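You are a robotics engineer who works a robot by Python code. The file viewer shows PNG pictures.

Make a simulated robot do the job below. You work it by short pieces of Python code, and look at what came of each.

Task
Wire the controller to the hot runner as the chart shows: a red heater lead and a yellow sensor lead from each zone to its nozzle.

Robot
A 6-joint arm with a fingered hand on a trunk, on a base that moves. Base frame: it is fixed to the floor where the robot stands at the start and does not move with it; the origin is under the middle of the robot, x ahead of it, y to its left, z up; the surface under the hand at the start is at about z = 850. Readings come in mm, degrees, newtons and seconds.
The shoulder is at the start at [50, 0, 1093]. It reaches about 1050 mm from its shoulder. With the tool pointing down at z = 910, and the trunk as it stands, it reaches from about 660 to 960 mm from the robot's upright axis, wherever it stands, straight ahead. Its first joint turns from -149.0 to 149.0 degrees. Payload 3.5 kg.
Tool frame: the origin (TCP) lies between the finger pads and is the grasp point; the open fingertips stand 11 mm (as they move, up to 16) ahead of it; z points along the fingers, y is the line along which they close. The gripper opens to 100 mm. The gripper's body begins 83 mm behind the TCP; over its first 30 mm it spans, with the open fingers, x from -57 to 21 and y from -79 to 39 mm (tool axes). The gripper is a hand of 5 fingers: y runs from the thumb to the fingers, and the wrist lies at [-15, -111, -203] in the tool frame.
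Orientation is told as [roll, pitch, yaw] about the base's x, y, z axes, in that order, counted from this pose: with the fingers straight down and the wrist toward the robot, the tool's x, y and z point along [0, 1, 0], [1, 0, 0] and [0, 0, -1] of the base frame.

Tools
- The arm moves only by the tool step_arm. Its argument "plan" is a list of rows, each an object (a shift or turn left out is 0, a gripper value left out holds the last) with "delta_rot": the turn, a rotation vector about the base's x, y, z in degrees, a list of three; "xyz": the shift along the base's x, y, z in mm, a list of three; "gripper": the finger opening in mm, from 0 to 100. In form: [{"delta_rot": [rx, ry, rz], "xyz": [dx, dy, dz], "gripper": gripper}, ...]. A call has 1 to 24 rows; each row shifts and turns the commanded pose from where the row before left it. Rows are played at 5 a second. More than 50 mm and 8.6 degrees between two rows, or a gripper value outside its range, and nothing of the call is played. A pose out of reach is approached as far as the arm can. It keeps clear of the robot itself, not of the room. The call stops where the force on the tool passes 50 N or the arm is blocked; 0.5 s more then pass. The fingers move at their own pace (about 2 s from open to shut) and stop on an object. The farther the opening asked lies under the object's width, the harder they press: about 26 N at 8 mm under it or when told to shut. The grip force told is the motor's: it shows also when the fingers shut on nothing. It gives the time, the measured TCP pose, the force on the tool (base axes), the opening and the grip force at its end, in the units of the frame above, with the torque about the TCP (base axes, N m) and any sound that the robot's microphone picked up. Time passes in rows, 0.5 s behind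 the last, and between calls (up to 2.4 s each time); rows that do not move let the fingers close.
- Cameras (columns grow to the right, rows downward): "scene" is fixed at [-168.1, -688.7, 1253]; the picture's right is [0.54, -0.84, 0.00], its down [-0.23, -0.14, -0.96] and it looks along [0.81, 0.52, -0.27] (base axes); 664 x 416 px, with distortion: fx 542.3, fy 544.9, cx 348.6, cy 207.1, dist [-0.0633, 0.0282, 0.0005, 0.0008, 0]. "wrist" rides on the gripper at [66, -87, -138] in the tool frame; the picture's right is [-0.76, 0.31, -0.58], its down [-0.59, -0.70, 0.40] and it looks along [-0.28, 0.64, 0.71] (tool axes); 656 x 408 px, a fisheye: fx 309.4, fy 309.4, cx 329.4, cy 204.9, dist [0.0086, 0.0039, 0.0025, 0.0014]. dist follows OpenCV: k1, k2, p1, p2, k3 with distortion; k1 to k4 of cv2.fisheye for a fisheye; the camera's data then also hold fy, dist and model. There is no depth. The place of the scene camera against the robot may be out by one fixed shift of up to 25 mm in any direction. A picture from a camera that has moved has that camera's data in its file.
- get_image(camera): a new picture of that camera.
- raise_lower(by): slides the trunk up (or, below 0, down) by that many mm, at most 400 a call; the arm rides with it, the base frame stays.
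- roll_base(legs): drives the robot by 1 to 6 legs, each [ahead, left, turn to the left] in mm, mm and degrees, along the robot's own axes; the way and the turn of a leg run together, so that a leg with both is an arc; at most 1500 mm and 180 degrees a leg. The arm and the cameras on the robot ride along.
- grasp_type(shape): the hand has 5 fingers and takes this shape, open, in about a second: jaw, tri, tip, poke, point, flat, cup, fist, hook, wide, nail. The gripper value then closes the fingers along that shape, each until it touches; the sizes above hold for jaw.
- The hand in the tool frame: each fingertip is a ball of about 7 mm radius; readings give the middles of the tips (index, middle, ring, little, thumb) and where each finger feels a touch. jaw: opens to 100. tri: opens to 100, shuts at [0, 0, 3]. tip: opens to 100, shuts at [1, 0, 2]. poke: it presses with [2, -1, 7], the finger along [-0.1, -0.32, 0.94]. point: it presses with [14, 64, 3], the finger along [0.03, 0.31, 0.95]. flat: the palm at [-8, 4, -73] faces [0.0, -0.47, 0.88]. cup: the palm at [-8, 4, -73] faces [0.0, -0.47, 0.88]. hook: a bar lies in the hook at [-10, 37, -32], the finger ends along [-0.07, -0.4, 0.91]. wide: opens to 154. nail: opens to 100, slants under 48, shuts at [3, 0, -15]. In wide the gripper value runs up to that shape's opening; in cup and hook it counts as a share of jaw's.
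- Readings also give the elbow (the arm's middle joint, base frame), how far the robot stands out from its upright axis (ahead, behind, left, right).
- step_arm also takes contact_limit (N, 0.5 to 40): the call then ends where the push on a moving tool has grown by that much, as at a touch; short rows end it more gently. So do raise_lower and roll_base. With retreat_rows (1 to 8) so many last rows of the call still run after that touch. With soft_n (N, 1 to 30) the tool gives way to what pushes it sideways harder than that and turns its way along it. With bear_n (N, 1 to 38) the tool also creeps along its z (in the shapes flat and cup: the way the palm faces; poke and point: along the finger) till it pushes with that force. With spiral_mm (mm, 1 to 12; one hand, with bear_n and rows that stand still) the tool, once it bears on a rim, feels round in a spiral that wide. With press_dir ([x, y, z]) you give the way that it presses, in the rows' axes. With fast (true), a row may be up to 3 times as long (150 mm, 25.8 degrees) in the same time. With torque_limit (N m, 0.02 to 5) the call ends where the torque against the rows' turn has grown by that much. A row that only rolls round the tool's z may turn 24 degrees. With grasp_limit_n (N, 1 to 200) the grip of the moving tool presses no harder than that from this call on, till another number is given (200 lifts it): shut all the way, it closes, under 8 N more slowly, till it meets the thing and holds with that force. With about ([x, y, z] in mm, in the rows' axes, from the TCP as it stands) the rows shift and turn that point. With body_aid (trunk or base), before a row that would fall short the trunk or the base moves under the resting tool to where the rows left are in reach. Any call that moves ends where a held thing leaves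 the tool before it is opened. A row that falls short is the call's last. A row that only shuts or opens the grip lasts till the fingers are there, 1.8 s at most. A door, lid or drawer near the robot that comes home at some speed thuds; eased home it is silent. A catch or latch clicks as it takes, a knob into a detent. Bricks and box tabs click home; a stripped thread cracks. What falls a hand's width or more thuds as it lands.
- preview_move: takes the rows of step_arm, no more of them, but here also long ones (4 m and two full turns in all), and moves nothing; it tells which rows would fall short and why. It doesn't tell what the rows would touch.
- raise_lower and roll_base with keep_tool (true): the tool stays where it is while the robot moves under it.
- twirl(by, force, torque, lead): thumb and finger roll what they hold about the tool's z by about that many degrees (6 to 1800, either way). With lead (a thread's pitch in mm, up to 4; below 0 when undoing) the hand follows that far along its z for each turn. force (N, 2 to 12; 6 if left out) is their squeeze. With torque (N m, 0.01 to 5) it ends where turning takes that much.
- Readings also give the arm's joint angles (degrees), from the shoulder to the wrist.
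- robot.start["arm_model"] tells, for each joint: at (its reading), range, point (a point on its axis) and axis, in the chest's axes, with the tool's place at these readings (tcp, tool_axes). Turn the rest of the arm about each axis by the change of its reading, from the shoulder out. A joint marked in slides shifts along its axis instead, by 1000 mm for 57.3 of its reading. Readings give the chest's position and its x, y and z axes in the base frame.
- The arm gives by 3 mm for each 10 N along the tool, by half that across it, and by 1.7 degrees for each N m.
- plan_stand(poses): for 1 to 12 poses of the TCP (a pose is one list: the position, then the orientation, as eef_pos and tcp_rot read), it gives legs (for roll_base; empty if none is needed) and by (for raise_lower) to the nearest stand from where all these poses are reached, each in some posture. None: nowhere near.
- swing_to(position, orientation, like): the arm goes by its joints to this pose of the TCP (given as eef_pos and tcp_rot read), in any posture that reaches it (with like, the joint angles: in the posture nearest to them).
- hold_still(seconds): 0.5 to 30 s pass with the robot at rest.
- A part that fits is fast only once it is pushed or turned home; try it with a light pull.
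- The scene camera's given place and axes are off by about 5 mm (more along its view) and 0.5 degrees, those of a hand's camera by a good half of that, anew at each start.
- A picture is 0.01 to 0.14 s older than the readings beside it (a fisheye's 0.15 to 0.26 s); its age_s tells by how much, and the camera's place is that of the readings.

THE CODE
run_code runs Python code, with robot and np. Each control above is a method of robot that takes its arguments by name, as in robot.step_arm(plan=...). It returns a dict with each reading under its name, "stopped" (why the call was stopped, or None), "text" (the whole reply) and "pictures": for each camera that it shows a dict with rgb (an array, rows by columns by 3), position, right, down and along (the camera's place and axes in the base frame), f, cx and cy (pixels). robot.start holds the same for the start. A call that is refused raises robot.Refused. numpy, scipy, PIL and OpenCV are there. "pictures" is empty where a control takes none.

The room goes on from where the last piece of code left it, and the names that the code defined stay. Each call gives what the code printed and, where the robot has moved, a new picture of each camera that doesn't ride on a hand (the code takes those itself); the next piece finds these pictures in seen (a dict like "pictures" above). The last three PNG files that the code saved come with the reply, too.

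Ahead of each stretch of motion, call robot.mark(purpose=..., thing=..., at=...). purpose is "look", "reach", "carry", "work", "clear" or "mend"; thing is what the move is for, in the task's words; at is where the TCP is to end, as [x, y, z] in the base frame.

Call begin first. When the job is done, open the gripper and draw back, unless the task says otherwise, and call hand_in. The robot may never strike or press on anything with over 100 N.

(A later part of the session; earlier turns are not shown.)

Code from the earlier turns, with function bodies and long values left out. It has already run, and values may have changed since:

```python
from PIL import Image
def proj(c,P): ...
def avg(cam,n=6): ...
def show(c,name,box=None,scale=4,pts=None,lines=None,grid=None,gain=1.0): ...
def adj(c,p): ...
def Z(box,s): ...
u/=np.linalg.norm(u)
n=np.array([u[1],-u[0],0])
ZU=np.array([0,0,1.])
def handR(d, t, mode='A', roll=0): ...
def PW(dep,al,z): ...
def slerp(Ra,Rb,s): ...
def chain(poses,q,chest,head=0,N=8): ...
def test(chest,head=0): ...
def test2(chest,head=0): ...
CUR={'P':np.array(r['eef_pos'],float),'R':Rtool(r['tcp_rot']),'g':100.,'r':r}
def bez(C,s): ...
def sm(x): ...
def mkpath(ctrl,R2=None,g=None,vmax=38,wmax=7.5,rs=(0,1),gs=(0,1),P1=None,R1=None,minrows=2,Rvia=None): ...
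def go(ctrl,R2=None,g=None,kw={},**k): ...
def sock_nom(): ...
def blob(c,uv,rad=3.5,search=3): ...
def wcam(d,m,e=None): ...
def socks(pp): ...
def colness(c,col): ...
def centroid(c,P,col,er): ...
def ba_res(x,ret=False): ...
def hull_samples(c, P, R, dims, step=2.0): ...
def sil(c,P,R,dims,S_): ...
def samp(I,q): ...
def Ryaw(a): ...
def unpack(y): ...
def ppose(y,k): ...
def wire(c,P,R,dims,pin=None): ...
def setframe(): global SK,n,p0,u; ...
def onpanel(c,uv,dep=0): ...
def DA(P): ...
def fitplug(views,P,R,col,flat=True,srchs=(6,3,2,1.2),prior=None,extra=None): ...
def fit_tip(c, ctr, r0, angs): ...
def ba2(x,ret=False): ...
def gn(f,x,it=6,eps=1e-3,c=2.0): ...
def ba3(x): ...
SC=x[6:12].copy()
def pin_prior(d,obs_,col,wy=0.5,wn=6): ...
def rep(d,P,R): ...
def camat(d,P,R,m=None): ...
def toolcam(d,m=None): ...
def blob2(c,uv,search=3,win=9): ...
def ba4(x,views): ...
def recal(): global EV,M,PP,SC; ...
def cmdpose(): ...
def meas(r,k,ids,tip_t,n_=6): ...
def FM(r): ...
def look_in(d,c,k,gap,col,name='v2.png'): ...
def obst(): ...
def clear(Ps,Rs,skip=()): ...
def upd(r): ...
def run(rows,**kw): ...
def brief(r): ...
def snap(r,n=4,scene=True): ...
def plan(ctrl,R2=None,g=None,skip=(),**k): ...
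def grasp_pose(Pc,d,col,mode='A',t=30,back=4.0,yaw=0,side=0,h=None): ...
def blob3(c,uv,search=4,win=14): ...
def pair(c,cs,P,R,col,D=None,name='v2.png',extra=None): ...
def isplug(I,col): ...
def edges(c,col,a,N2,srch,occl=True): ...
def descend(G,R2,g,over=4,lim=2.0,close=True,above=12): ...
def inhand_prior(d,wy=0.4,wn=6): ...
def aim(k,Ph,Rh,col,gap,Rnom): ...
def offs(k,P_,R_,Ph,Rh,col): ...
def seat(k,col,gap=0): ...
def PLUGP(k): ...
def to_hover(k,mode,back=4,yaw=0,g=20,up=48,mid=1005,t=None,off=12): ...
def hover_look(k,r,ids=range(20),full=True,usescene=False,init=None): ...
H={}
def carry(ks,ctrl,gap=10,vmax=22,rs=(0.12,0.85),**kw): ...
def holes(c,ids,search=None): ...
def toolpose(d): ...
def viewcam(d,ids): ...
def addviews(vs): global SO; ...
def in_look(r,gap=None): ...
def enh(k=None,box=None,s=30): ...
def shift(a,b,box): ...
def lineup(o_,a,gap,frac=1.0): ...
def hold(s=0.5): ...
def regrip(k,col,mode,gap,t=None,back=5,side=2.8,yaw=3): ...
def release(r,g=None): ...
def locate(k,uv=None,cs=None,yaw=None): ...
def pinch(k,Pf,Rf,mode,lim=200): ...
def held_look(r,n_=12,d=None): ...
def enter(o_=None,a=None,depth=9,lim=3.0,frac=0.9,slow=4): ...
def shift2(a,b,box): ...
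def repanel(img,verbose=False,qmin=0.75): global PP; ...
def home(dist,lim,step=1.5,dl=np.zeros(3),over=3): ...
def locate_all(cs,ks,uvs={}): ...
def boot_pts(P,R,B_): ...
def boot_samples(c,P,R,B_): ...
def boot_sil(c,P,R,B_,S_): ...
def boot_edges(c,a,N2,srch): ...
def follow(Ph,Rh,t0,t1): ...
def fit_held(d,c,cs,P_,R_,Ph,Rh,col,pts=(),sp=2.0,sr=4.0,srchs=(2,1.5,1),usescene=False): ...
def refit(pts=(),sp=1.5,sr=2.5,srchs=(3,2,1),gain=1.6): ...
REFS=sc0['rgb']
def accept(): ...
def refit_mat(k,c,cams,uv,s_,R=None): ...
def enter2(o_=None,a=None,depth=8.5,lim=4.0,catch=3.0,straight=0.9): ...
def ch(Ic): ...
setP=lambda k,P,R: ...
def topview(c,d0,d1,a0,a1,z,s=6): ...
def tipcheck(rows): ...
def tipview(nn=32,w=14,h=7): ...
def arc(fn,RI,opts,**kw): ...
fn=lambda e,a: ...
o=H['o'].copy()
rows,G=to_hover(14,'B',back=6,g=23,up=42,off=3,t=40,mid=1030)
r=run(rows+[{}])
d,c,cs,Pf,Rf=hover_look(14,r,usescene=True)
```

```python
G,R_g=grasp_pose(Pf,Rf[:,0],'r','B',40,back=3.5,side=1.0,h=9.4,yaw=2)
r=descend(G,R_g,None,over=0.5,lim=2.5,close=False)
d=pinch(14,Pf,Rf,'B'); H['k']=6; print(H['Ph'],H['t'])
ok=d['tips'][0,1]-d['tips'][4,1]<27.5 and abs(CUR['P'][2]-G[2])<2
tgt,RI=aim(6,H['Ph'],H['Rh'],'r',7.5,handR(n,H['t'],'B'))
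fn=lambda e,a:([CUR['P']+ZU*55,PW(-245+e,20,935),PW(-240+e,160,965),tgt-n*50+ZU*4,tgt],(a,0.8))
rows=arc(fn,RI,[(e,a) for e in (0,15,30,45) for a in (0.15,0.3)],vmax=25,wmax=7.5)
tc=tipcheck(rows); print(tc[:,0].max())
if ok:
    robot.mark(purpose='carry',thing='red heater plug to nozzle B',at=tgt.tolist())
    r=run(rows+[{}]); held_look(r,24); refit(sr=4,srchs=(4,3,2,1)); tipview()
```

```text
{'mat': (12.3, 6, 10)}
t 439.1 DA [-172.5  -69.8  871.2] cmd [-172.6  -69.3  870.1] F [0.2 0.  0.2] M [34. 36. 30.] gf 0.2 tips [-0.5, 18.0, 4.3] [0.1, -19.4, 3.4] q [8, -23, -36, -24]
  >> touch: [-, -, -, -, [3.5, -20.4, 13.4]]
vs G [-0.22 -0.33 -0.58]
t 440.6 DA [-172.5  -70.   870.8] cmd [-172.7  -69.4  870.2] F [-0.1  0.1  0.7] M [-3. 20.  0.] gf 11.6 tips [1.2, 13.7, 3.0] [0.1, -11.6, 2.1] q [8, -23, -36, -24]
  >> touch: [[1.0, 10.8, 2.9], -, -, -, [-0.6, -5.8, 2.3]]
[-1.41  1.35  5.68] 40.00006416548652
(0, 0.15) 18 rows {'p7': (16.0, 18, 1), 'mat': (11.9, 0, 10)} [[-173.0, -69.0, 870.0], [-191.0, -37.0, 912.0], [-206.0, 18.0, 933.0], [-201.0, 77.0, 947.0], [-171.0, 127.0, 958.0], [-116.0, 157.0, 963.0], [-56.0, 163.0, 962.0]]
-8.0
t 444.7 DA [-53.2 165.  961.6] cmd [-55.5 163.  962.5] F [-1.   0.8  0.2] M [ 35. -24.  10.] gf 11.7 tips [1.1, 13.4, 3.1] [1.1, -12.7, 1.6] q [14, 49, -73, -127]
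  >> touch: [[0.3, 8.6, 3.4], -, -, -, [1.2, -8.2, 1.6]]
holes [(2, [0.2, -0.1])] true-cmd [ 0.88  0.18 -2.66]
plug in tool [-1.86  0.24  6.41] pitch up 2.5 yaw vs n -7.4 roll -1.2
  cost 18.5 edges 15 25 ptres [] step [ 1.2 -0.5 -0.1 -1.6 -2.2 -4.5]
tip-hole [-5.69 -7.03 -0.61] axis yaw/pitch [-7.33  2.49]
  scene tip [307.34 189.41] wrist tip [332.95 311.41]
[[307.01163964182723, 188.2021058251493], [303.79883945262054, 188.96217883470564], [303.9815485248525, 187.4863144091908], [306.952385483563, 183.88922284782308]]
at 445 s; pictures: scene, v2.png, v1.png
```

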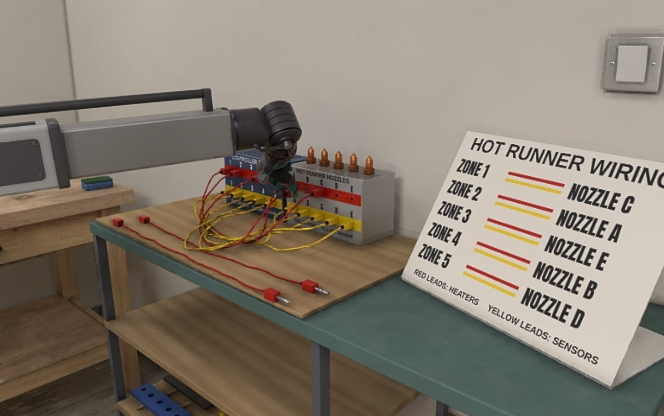

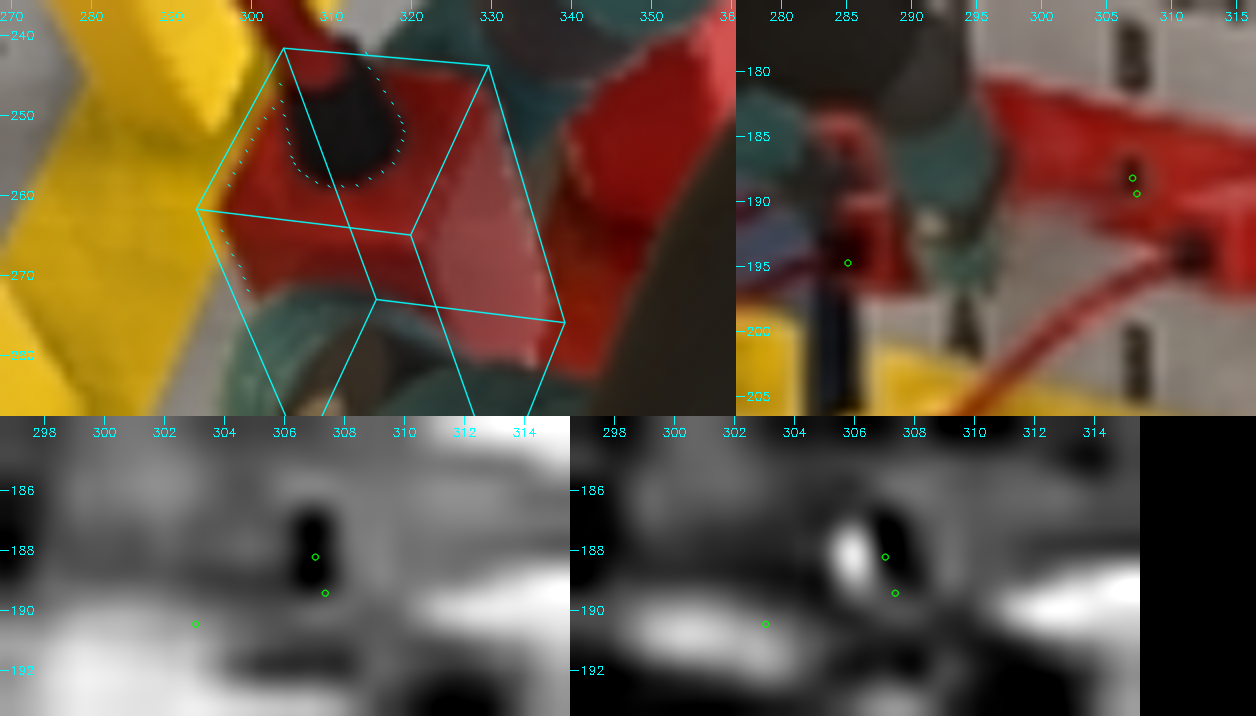

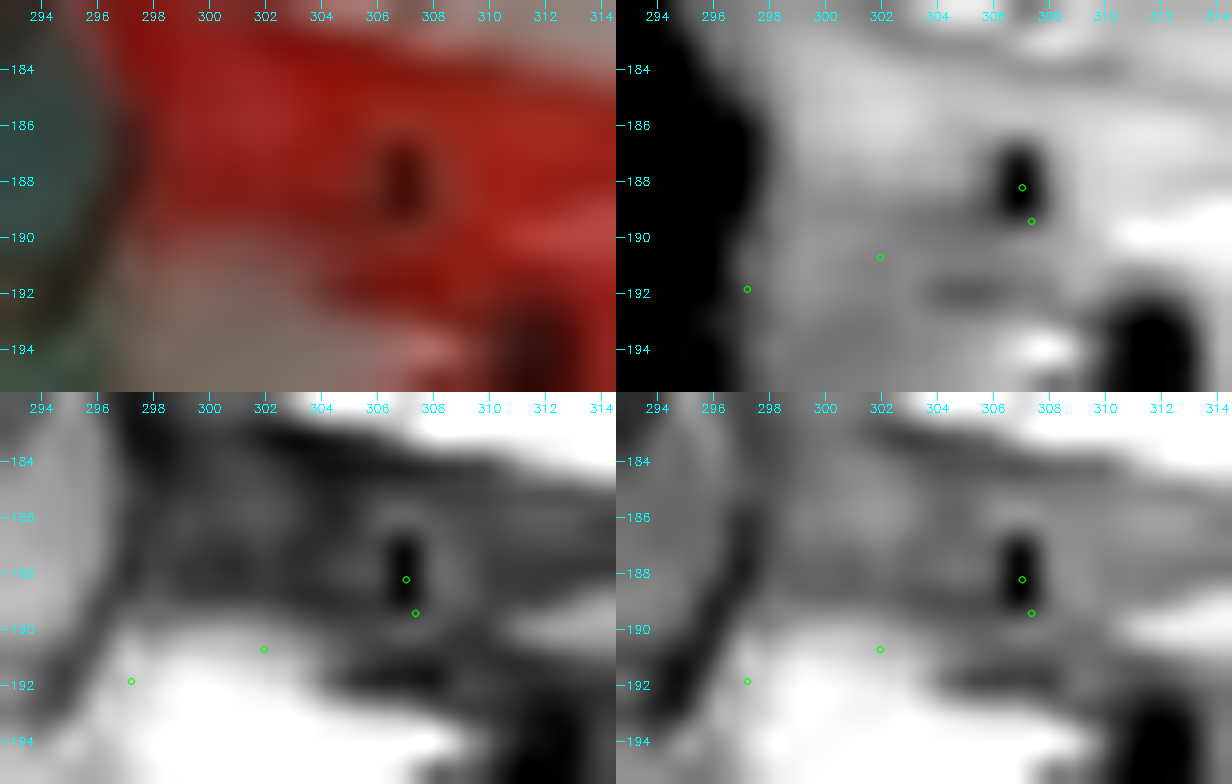

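```python
r=enter2([-6.0,-6.1,-0.4],depth=13,lim=4.5,straight=0.8); r=hold(); in_look(r)
```

```text
t 447.0 DA [-46.5 169.4 963.2] cmd [-47.4 169.8 962.7] F [-1.  -0.2 -0.4] M [26. 25. 70.] gf 16.7 tips [1.6, 11.2, 3.3] [-4.2, -14.0, 2.8] q [14, 49, -73, -126]
  >> touch: [[1.2, 6.7, 2.9], -, -, -, [-2.0, -9.0, 2.9]]
  >> stopped in row 9: the force on the tool changed by as much as was asked; the commanded pose now lies on the ro
t 447.5 DA [-46.3 169.6 963.5] cmd [-47.2 169.9 962.7] F [-1.3  0.4 -0.4] M [ 0.  0. 60.] gf 13.8 tips [2.0, 11.4, 3.2] [-0.8, -12.4, 3.6] q [14, 49, -73, -127]
  >> touch: [[1.2, 8.8, 2.6], -, -, -, [0.3, -8.2, 2.9]]
holes 0 gap by hand 27.8 body off axis [5.17 0.29]
at 448 s; pictures: scene, v2.png
```

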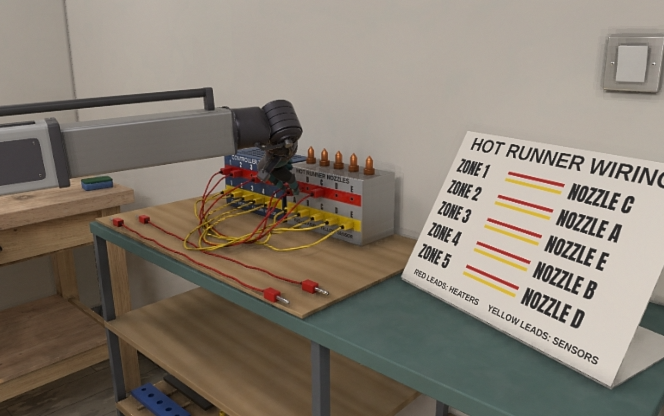

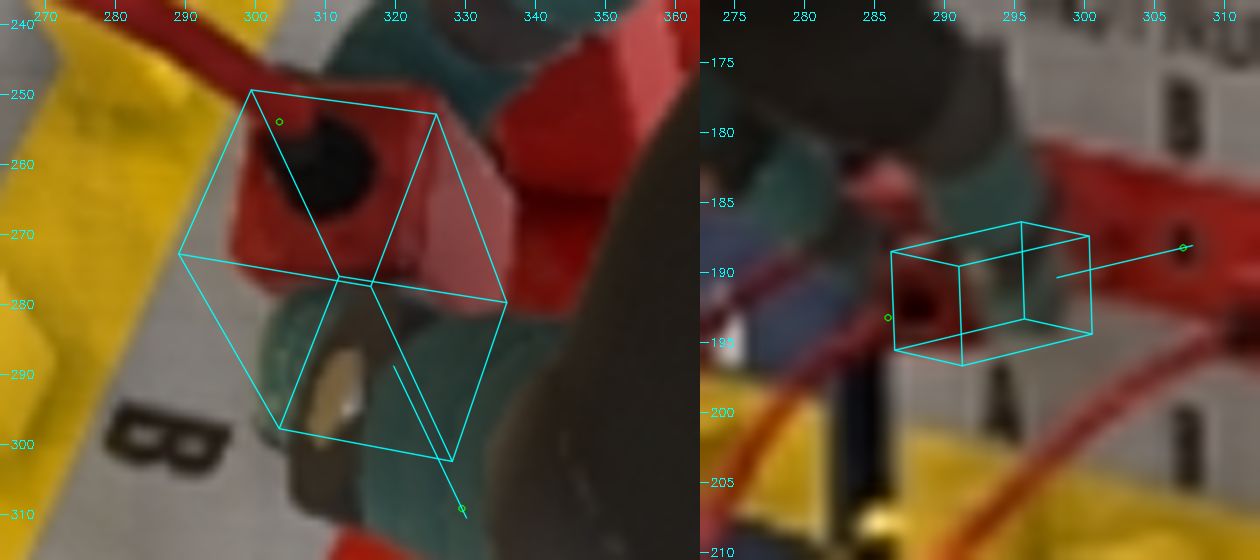

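```python
held_look(r,24); refit([('s','tip',(302.8,187.5),.6)],sp=2,sr=6,srchs=(5,3,2,1)); tipview()
```

```text
holes [(2, [0.2, -0.0])] true-cmd [-0.17 -0.29 -1.67]
plug in tool [-2.75  1.13  7.59] pitch up 0.9 yaw vs n 12.7 roll -6.4
  cost 35.9 edges 18 27 ptres [[0.3, -0.2]] step [ 0.6  1.   0.2 -4.9  2.  12.5]
tip-hole [ 2.4  15.51 -1.01] axis yaw/pitch [12.62  0.87]
  scene tip [303.1  187.35] wrist tip [338.08 291.52]
[[307.01163964182723, 188.2021058251493], [303.79883945262054, 188.96217883470564], [303.9815485248525, 187.4863144091908], [306.952385483563, 183.88922284782308]]
at 448 s; pictures: v2.png, v1.png
```

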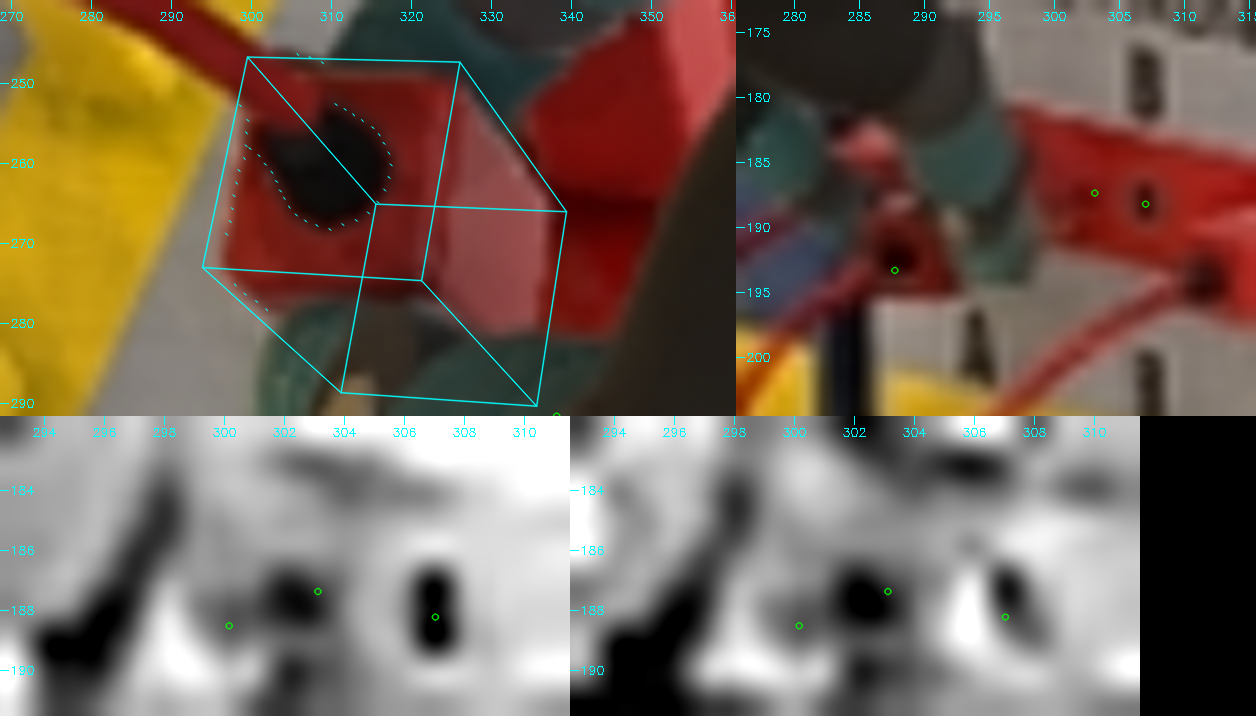

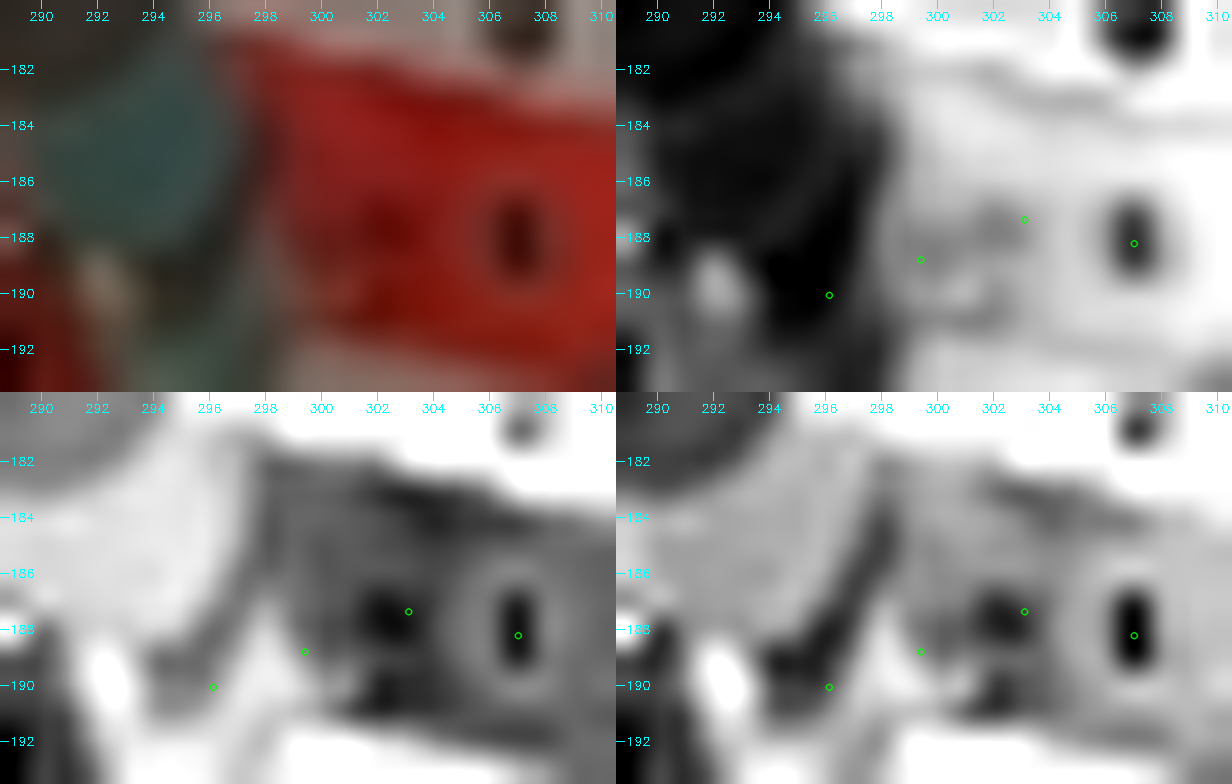

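```python
robot.mark(purpose='mend',thing='red heater plug at nozzle B',at=(CUR['P']-n*3.5-u*6).tolist())
r=run([{'xyz':(-n*2.5).tolist()},{'xyz':(-n*1.0-u*2).tolist()},{'xyz':(-u*2.2+ZU*0.5).tolist()},{'xyz':(-u*2+ZU*0.5).tolist()},{},{}])
accept(); held_look(r,24); refit(sp=2,sr=7,srchs=(6,4,3,2,1)); tipview()
```

```text
t 448.9 DA [-51.2 163.8 962.9] cmd [-50.9 163.5 963.5] F [-0.4  0.4  0.3] M [-3. 20.  0.] gf 12.4 tips [1.7, 12.6, 2.2] [1.6, -11.9, 2.9] q [14, 49, -73, -127]
  >> touch: [[1.6, 9.2, 3.3], -, -, -, [1.5, -6.4, 3.4]]
holes [(2, [0.2, -0.0])] true-cmd [-0.4  -0.15 -1.65]
plug in tool [-1.25  0.84  7.24] pitch up 1.3 yaw vs n -2.1 roll 1.9
  cost 21.3 edges 16 25 ptres [] step [-0.3 -0.7 -0.7  8.2 -1.4 -9.9]
tip-hole [-1.84 -2.28 -0.64] axis yaw/pitch [-2.1   1.27]
  scene tip [307.12 188.78] wrist tip [332.43 305.3 ]
[[307.01163964182723, 188.2021058251493], [303.79883945262054, 188.96217883470564], [303.9815485248525, 187.4863144091908], [306.952385483563, 183.88922284782308]]
at 449 s; pictures: scene, v2.png, v1.png
```

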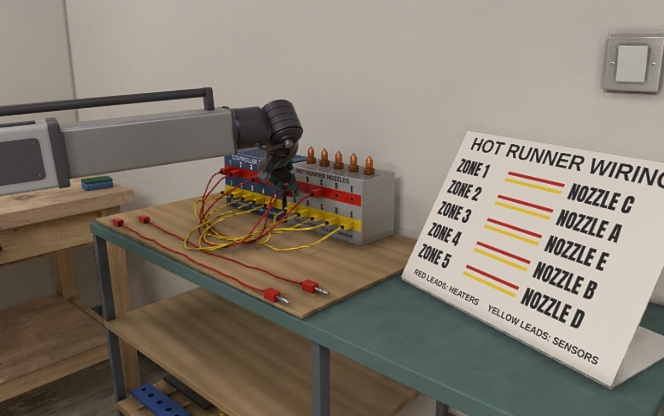

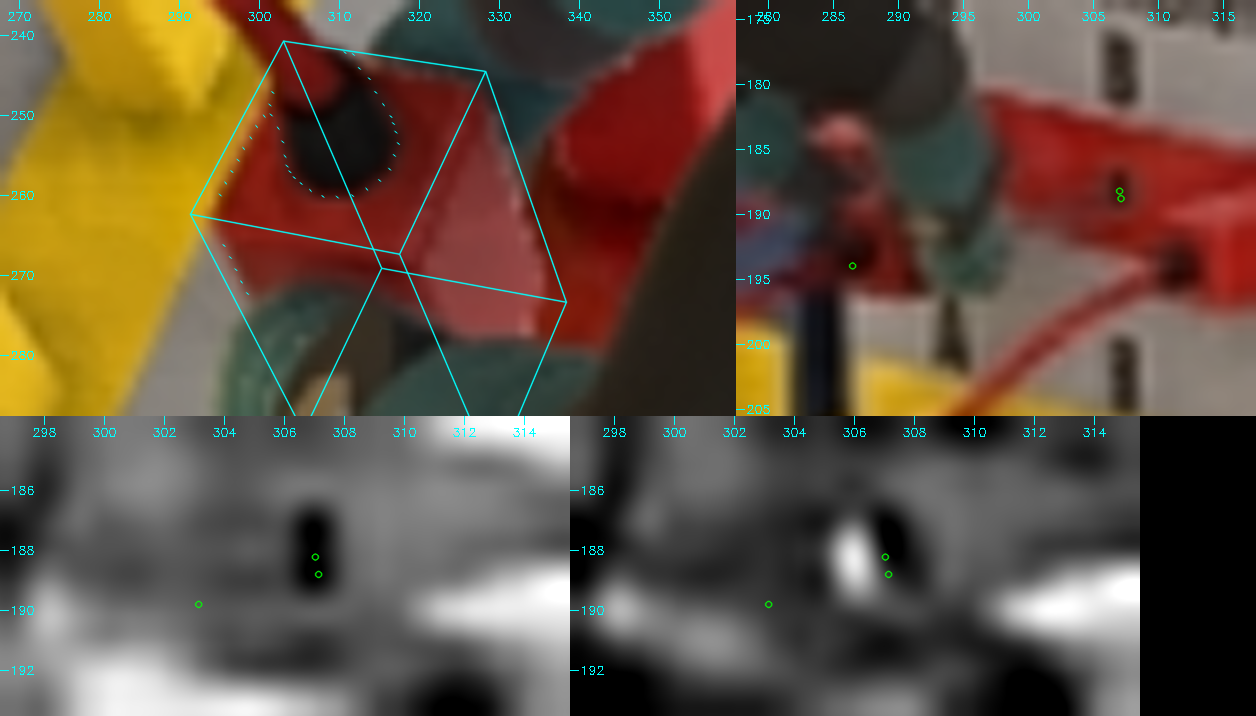

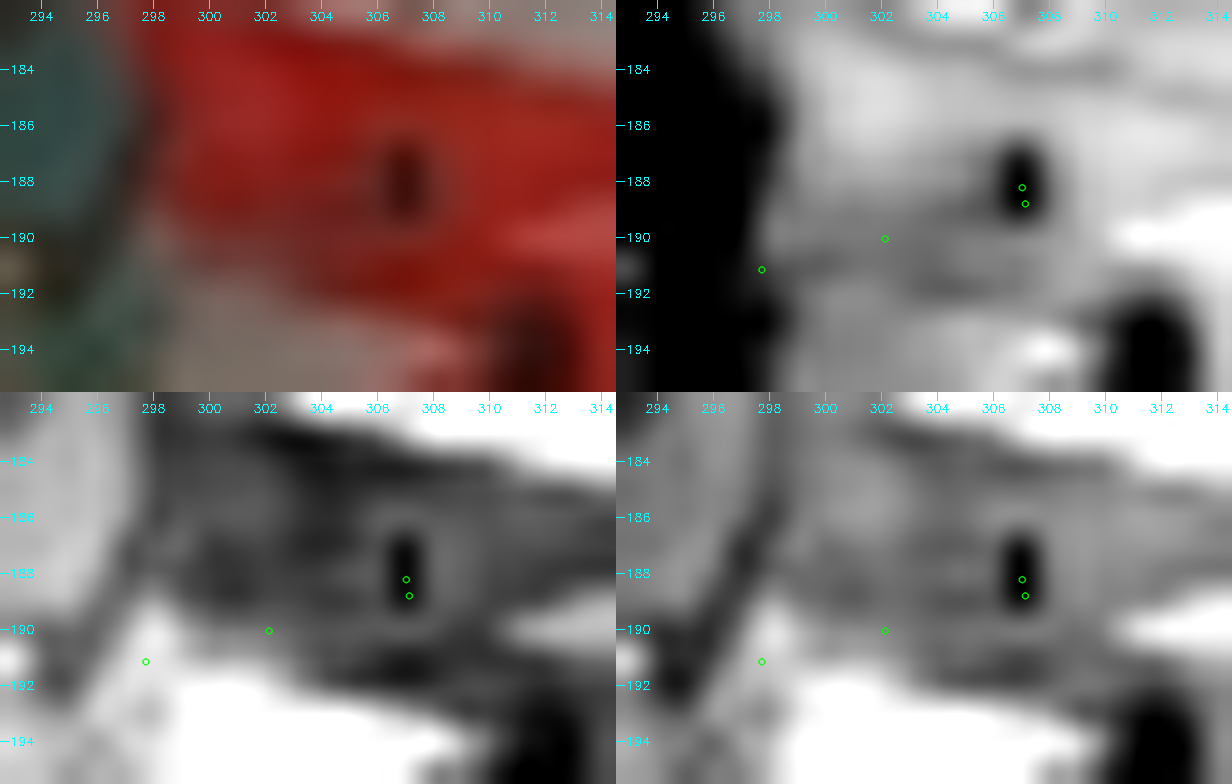

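```python
cs=adj(avg('scene',48),SC); I1=cs['rgb'].astype(float); I0=H['ref']['s']['rgb'].astype(float)
box=(296,182,313,196); out=[]
g=(I1[176:186,325:345].mean((0,1))/I0[176:186,325:345].mean((0,1)))
P=H['P']+H['R']@H['Ph1']; R=H['R']@H['Rh1']; T=P+R[:,0]*43.85; pts=proj(cs,[T,T-R[:,0]*15,SK[6]])
for D_ in ((I1-I0*g)@[.299,.587,.114],(I1-I0*g)[...,0],(I1-I0*g)[...,1]):
    out.append(show(dict(cs,rgb=np.repeat((128+D_*7)[...,None],3,2)),None,box,28,grid=2,pts=pts))
Image.fromarray(np.hstack(out)).save('v1.png')
np.set_printoptions(linewidth=200); print(np.arange(299,311)); print(((I1-I0*g)@[.299,.587,.114])[185:195,299:311].round(0))
```

```text
[299 300 301 302 303 304 305 306 307 308 309 310]
[[ 2.  5.  6.  8.  4.  1. -0. -1. -3. -3. -2. -2.]
 [ 2.  7.  9.  8.  4.  1. -1. -0. -2. -1.  1.  1.]
 [ 4.  2.  7. 16.  8.  1. -5. -2. -0.  0.  2.  1.]
 [ 1.  6.  7. 14. 13.  2. -2. -1.  1. -0.  1. -0.]
 [-3.  3. -1.  6.  5.  0. -8. -5.  1. -0.  1. -2.]
 [ 2.  1.  2. 16. 11.  5.  1. -2. -4. -4. -4. -4.]
 [ 9.  7. 18. 21. 10.  3. -0. -5. -8. -6. -5. -4.]
 [ 6.  1.  7.  7. -1. -3. -4. -3. -2.  0. -2. -2.]
 [-5. -4. -3. -4. -5. -2.  0.  3.  4.  2. -1. -3.]
 [-3. -3. -2. -1.  1.  4.  6.  6.  4.  3.  3.  1.]]
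at 449 s; pictures: v1.png
```

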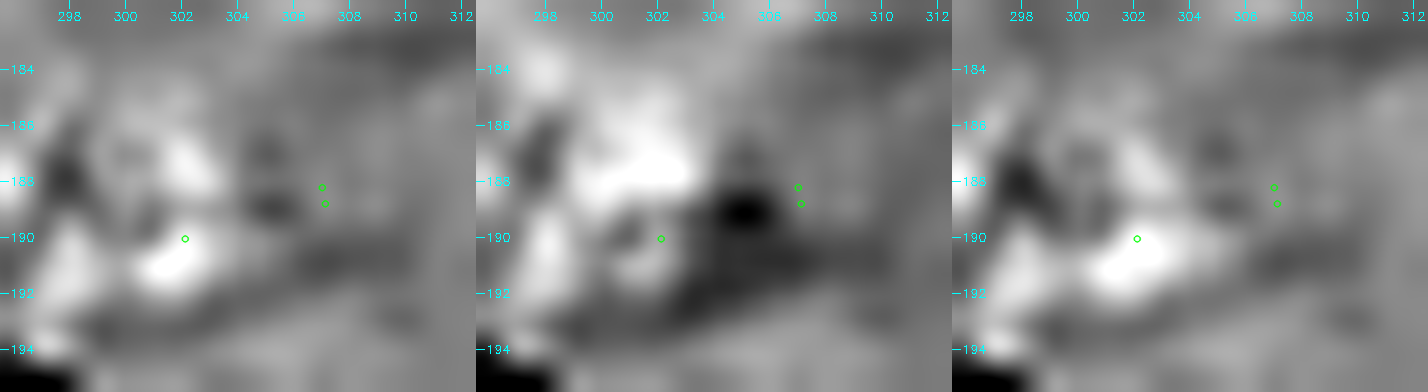

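```python
a_=n-u*0.015-ZU*0.03
r=enter2([-3.1,-0.5,-2.1],a=a_,depth=13,lim=4.5); r=hold(); in_look(r)
```

```text
t 451.8 DA [-37.8 162.6 964.8] cmd [-36.6 163.6 964.5] F [-3.1  0.8 -2.4] M [10.  2. 10.] gf 21.0 tips [0.9, 11.5, 3.0] [1.3, -11.4, 3.5] q [15, 49, -73, -127]
  >> touch: [[0.5, 8.9, 2.5], -, -, -, [0.9, -6.7, 3.5]]
  >> stopped in row 10: the force on the tool changed by as much as was asked; the commanded pose now lies on the r
t 452.3 DA [-37.9 162.1 964.7] cmd [-36.6 163.4 964.6] F [-2.6  0.6 -1. ] M [ 13. -18. -50.] gf 26.2 tips [1.3, 13.3, 3.4] [1.3, -11.4, 3.5] q [15, 49, -73, -127]
  >> touch: [[1.8, 8.5, 2.6], -, -, -, [1.1, -7.1, 2.8]]
holes 0 gap by hand 19.0 body off axis [-1.6   0.91]
at 452 s; pictures: scene, v2.png
```

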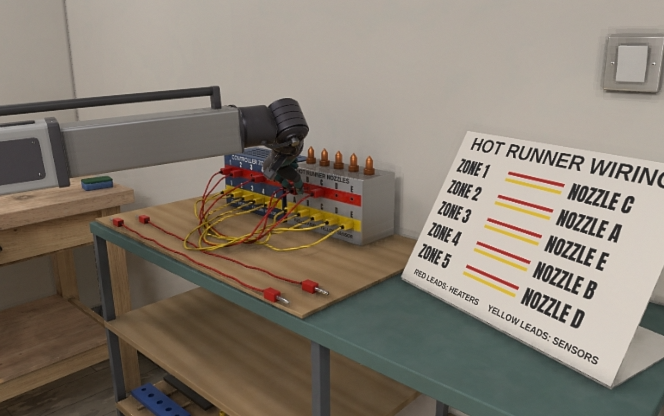

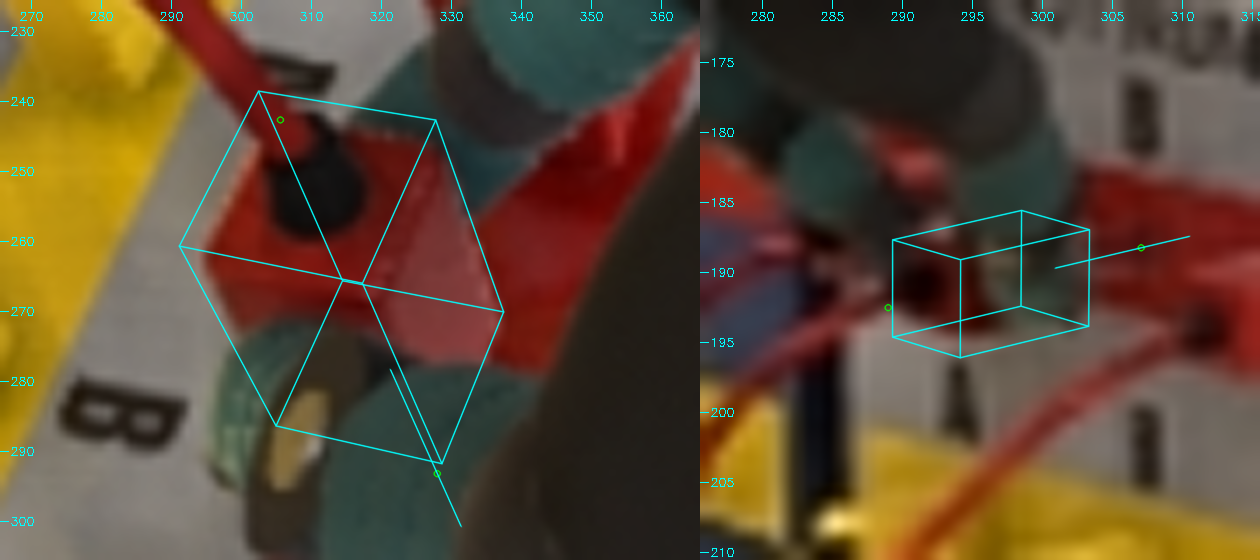

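```python
r=home(24,19,step=1.8,dl=u*0.8-ZU*1.8,over=3)
if 'snap' in r['text']:
    r=release(r); in_look(r,0)
    cs=adj(avg('scene',24),SC); locate_all(cs,[12,10])
    Image.fromarray(show(cs,None,(100,150,390,310),5,grid=10,gain=1.25)).save('v1.png')
else:
    r=hold(); in_look(r)
```

```text
t 455.2 DA [-17.4 162.9 963.9] cmd [-12.7 164.5 963. ] F [-11.4  -2.1  -0.8] M [ 36.  26. -10.] gf 26.1 tips [2.2, 12.9, 3.5] [2.4, -11.5, 2.8] q [16, 49, -73, -126]
  >> touch: [[2.1, 9.1, 3.1], -, -, -, [2.5, -7.5, 3.0]]
  >> heard: snap
t 457.5 DA [-17.3 164.2 963.3] cmd [-20.3 163.6 962.1] F [-0.9  1.   0.3] M [ -3. -41.   0.] gf 0.1 tips [-0.5, 20.9, 4.0] [-0.4, -21.7, 3.7] q [16, 49, -73, -126]
  >> touch: [-, -, -, -, [3.2, -35.8, -7.3]]
holes 1 gap by hand 0.2 body off axis [-0.47 -1.71]
12 [-228.72  -79.85  866.75] yaw -99.0 24 2.1
10 [-295.31  -57.49  866.75] yaw -100.6 24 5.6
at 457 s; pictures: scene, v2.png, v1.png
```

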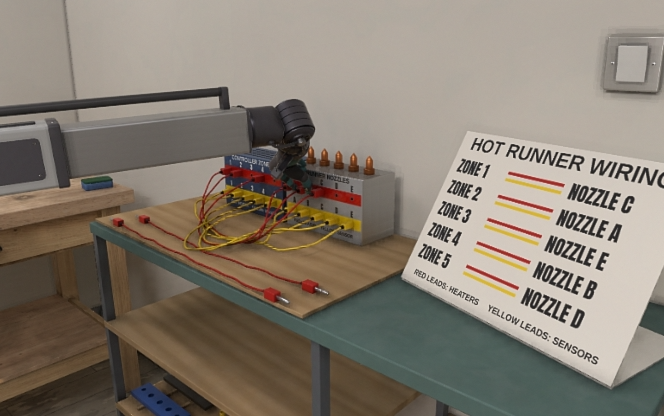

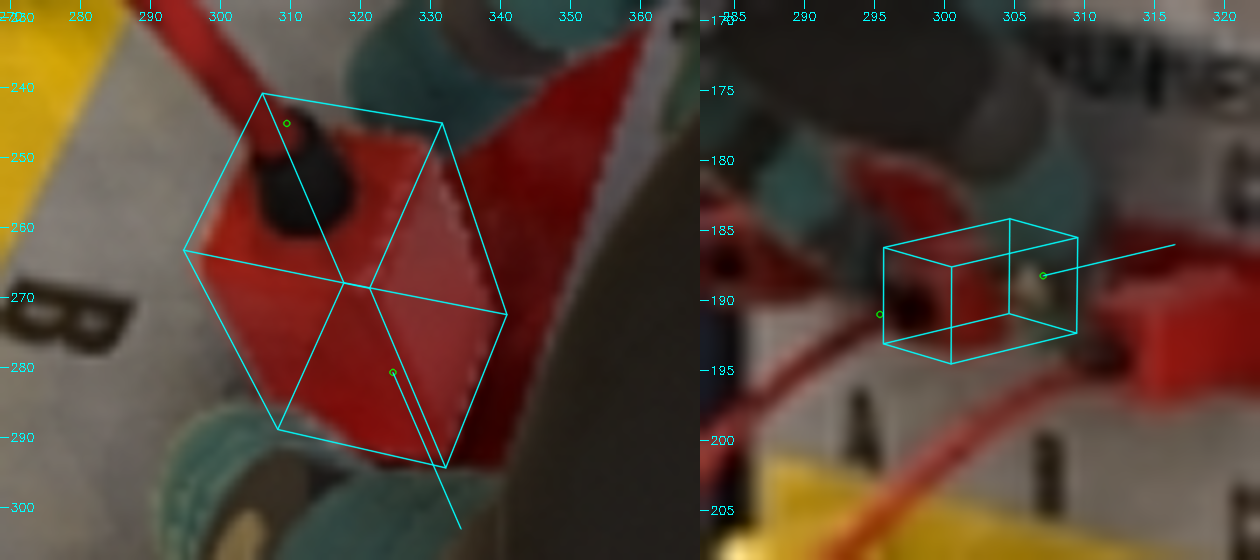

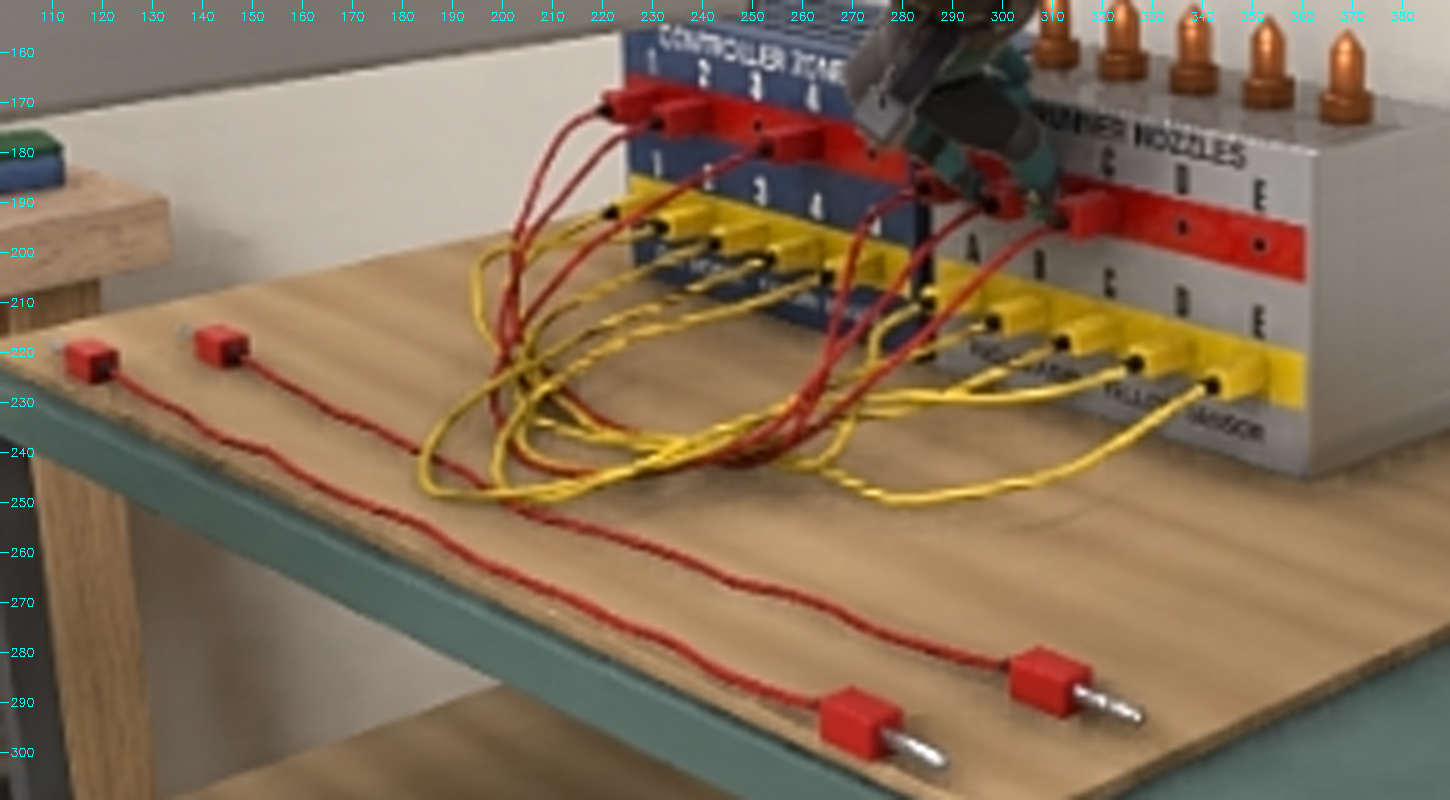

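```python
Pc,Rc=PLUGP(12); G,R_g=grasp_pose(Pc,Rc[:,0],'r','B',40,6,0); hov=G+ZU*42-R_g[:,1]*3
w1=CUR['P']-CUR['R'][:,2]*80+u*4
fn=lambda e,a:([w1,PW(-150,110,1010),PW(-215+e,-45,975),hov+ZU*35,hov],(a,0.9))
rows=arc(fn,R_g,[(e,a) for e in (0,20) for a in (0.12,)],vmax=40,wmax=8)
for row in rows[len(rows)//3:]: row['gripper']=23.
robot.mark(purpose='reach',thing='right plug of the fourth red heater lead',at=G.tolist())
r=run(rows+[{}]); d,c,cs,Pf,Rf=hover_look(12,r,usescene=True)
```

```text
(0, 0.12) 15 rows {'box': (8.4, 0, 1), 'p7': (-0.6, 0, 10), 'p5': (14.2, 0, 0), 'p6': (0.2, 0, 1)} [[-20.0, 164.0, 962.0], [-80.0, 141.0, 998.0], [-132.0, 90.0, 998.0], [-174.0, 31.0, 985.0], [-209.0, -29.0, 962.0], [-232.0, -72.0, 913.0]]
t 461.1 DA [-233.5  -69.5  913.3] cmd [-231.3  -72.2  913.5] F [ 0.1  0.2 -0.9] M [ 8. 12.  0.] gf 0.0 tips [1.5, 17.2, 3.7] [0.0, -20.0, 2.5] q [5, -22, -40, -27]
plug [-226.61  -80.46  866.75] moved [ 1.97 -0.96 -1.13] cost 23.8 81
at 461 s; pictures: scene, v1.png
```

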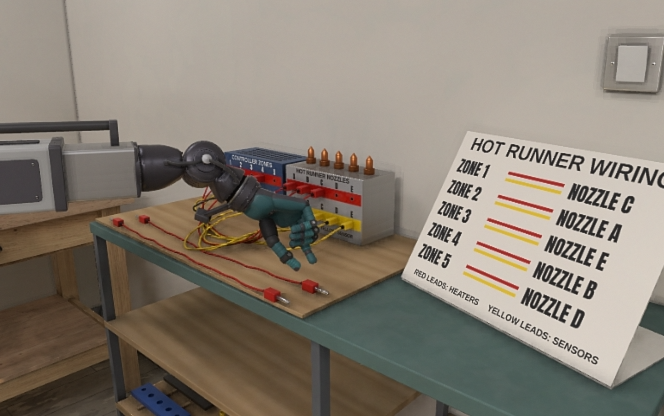

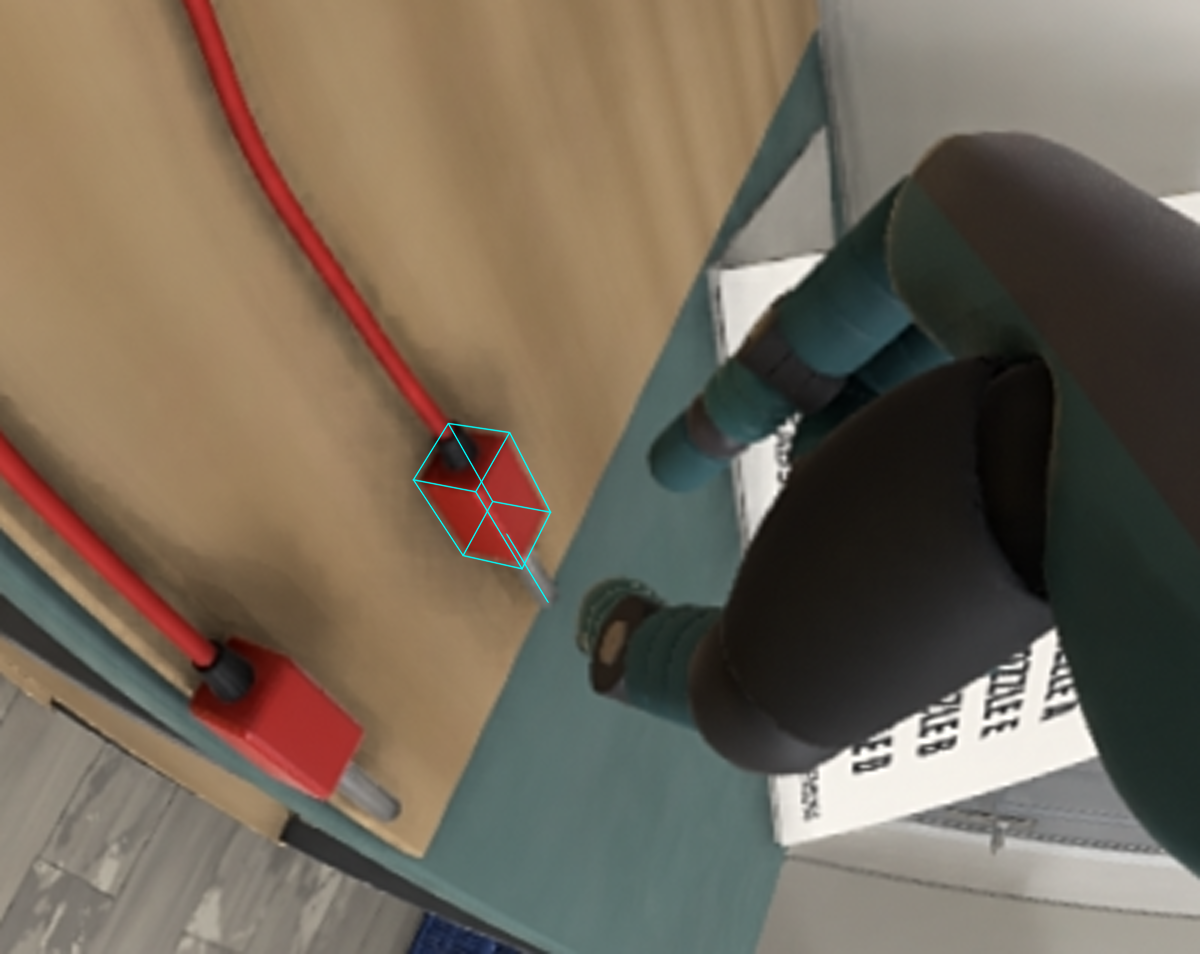

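```python
REF2=avg('scene',48)['rgb'].astype(float); repanel(REF2.astype(np.float32) if REFS.dtype!=np.uint8 else REF2)
def diffview(ref=None,nn=48):
    ref=REF2 if ref is None else ref; cs=adj(avg('scene',nn),SC); I1=cs['rgb'].astype(float)
    P=H['P']+H['R']@H['Ph1']; R=H['R']@H['Rh1']; T=P+R[:,0]*43.85; pts=proj(cs,[T,T-R[:,0]*15,SK[H['k']]]); q=pts[0].round().astype(int)
    box=(q[0]-11,q[1]-6,q[0]+7,q[1]+7); g=I1[200:230,365:390].mean((0,1))/ref[200:230,365:390].mean((0,1)); D=I1-ref*g
    f=lambda A:show(dict(cs,rgb=np.repeat(A[...,None],3,2)),None,box,34,grid=2,pts=pts)
    Image.fromarray(np.vstack([np.hstack([show(cs,None,box,34,grid=2,gain=1.6),f(150+D@[.299,.587,.114]*5)]),np.hstack([f(200+D[...,0]*3.5),f(110+D[...,1]*5)])])).save('v1.png')
    print(proj(cs,[SK[H['k']],SK[H['k']]-n*10,SK[H['k']]+u*10,SK[H['k']]+ZU*10]).round(2).tolist())
G,R_g=grasp_pose(Pf,Rf[:,0],'r','B',40,back=3.5,side=1.0,h=9.4,yaw=3)
r=descend(G,R_g,None,over=0.5,lim=2.5,close=False)
d=pinch(12,Pf,Rf,'B'); H['k']=8; print(H['Ph'],H['t'])
ok=d['tips'][0,1]-d['tips'][4,1]<27.5 and abs(CUR['P'][2]-G[2])<2
tgt,RI=aim(8,H['Ph'],H['Rh'],'r',7.5,handR(n,H['t'],'B'))
fn=lambda e,a:([CUR['P']+ZU*55,PW(-235+e,-10,940),PW(-180+e,72,962),tgt-n*45+ZU*2,tgt],(a,0.8))
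rows=arc(fn,RI,[(e,a) for e in (0,15,30,45) for a in (0.12,0.3)],vmax=25,wmax=7.5)
tc=tipcheck(rows); print(tc[:,0].max())
if ok:
    robot.mark(purpose='carry',thing='red heater plug to nozzle D',at=tgt.tolist())
    r=run(rows+[{}]); held_look(r,24); refit(sr=4,srchs=(4,3,2,1)); diffview()
```

```text
board moved n,u,yaw [ 2.85 -0.13 -0.19] 6 patches, cost 10.9
{'mat': (12.3, 7, 10)}
t 464.0 DA [-228.7  -74.6  869.8] cmd [-228.4  -75.   869.9] F [-0.2 -0.3  0.7] M [  0.   0. -30.] gf 0.1 tips [1.5, 17.2, 3.7] [0.0, -20.0, 2.5] q [5, -21, -35, -27]
  >> touch: [-, -, -, -, [2.8, -22.7, 11.6]]
vs G [-0.21  0.1  -0.76]
t 465.5 DA [-228.6  -74.3  869.8] cmd [-229.1  -74.8  870.1] F [-0.  -0.2  1. ] M [-20.  -3.   0.] gf 12.0 tips [0.9, 14.0, 2.9] [0.1, -11.8, 2.8] q [5, -21, -35, -27]
  >> touch: [[1.0, 9.1, 2.9], -, -, -, [-0.5, -5.3, 2.0]]
[-2.66  1.4   6.57] 40.000007645475314
(0, 0.12) 17 rows {'mat': (11.8, 0, 10)} [[-229.0, -75.0, 870.0], [-227.0, -52.0, 913.0], [-212.0, -11.0, 936.0], [-184.0, 26.0, 949.0], [-146.0, 55.0, 958.0], [-92.0, 72.0, 962.0]]
-7.0
t 469.4 DA [-58.   73.4 962. ] cmd [-57.7  73.5 962.3] F [0.3 0.2 0.6] M [ 23. -16.  10.] gf 12.0 tips [1.3, 13.2, 3.3] [-0.1, -12.8, 2.6] q [16, 50, -78, -131]
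  >> touch: [[1.4, 7.7, 2.8], -, -, -, [-0.8, -8.5, 3.2]]
holes [(4, [-0.2, -0.1]), (9, [0.2, 0.0])] true-cmd [-0.14 -0.55 -1.09]
plug in tool [-2.15  0.71  6.43] pitch up 3.0 yaw vs n -1.8 roll -4.2
  cost 30.1 edges 15 26 ptres [] step [-0.4  0.3 -0.1 -4.5 -2.4 -1.8]
tip-hole [-8.28 -2.65  1.26] axis yaw/pitch [-1.79  3.01]
  scene tip [334.23 195.29] wrist tip [336.04 305.87]
[[335.99, 194.95], [332.79, 195.79], [332.65, 194.16], [335.99, 190.44]]
at 469 s; pictures: scene, v2.png, v1.png
```

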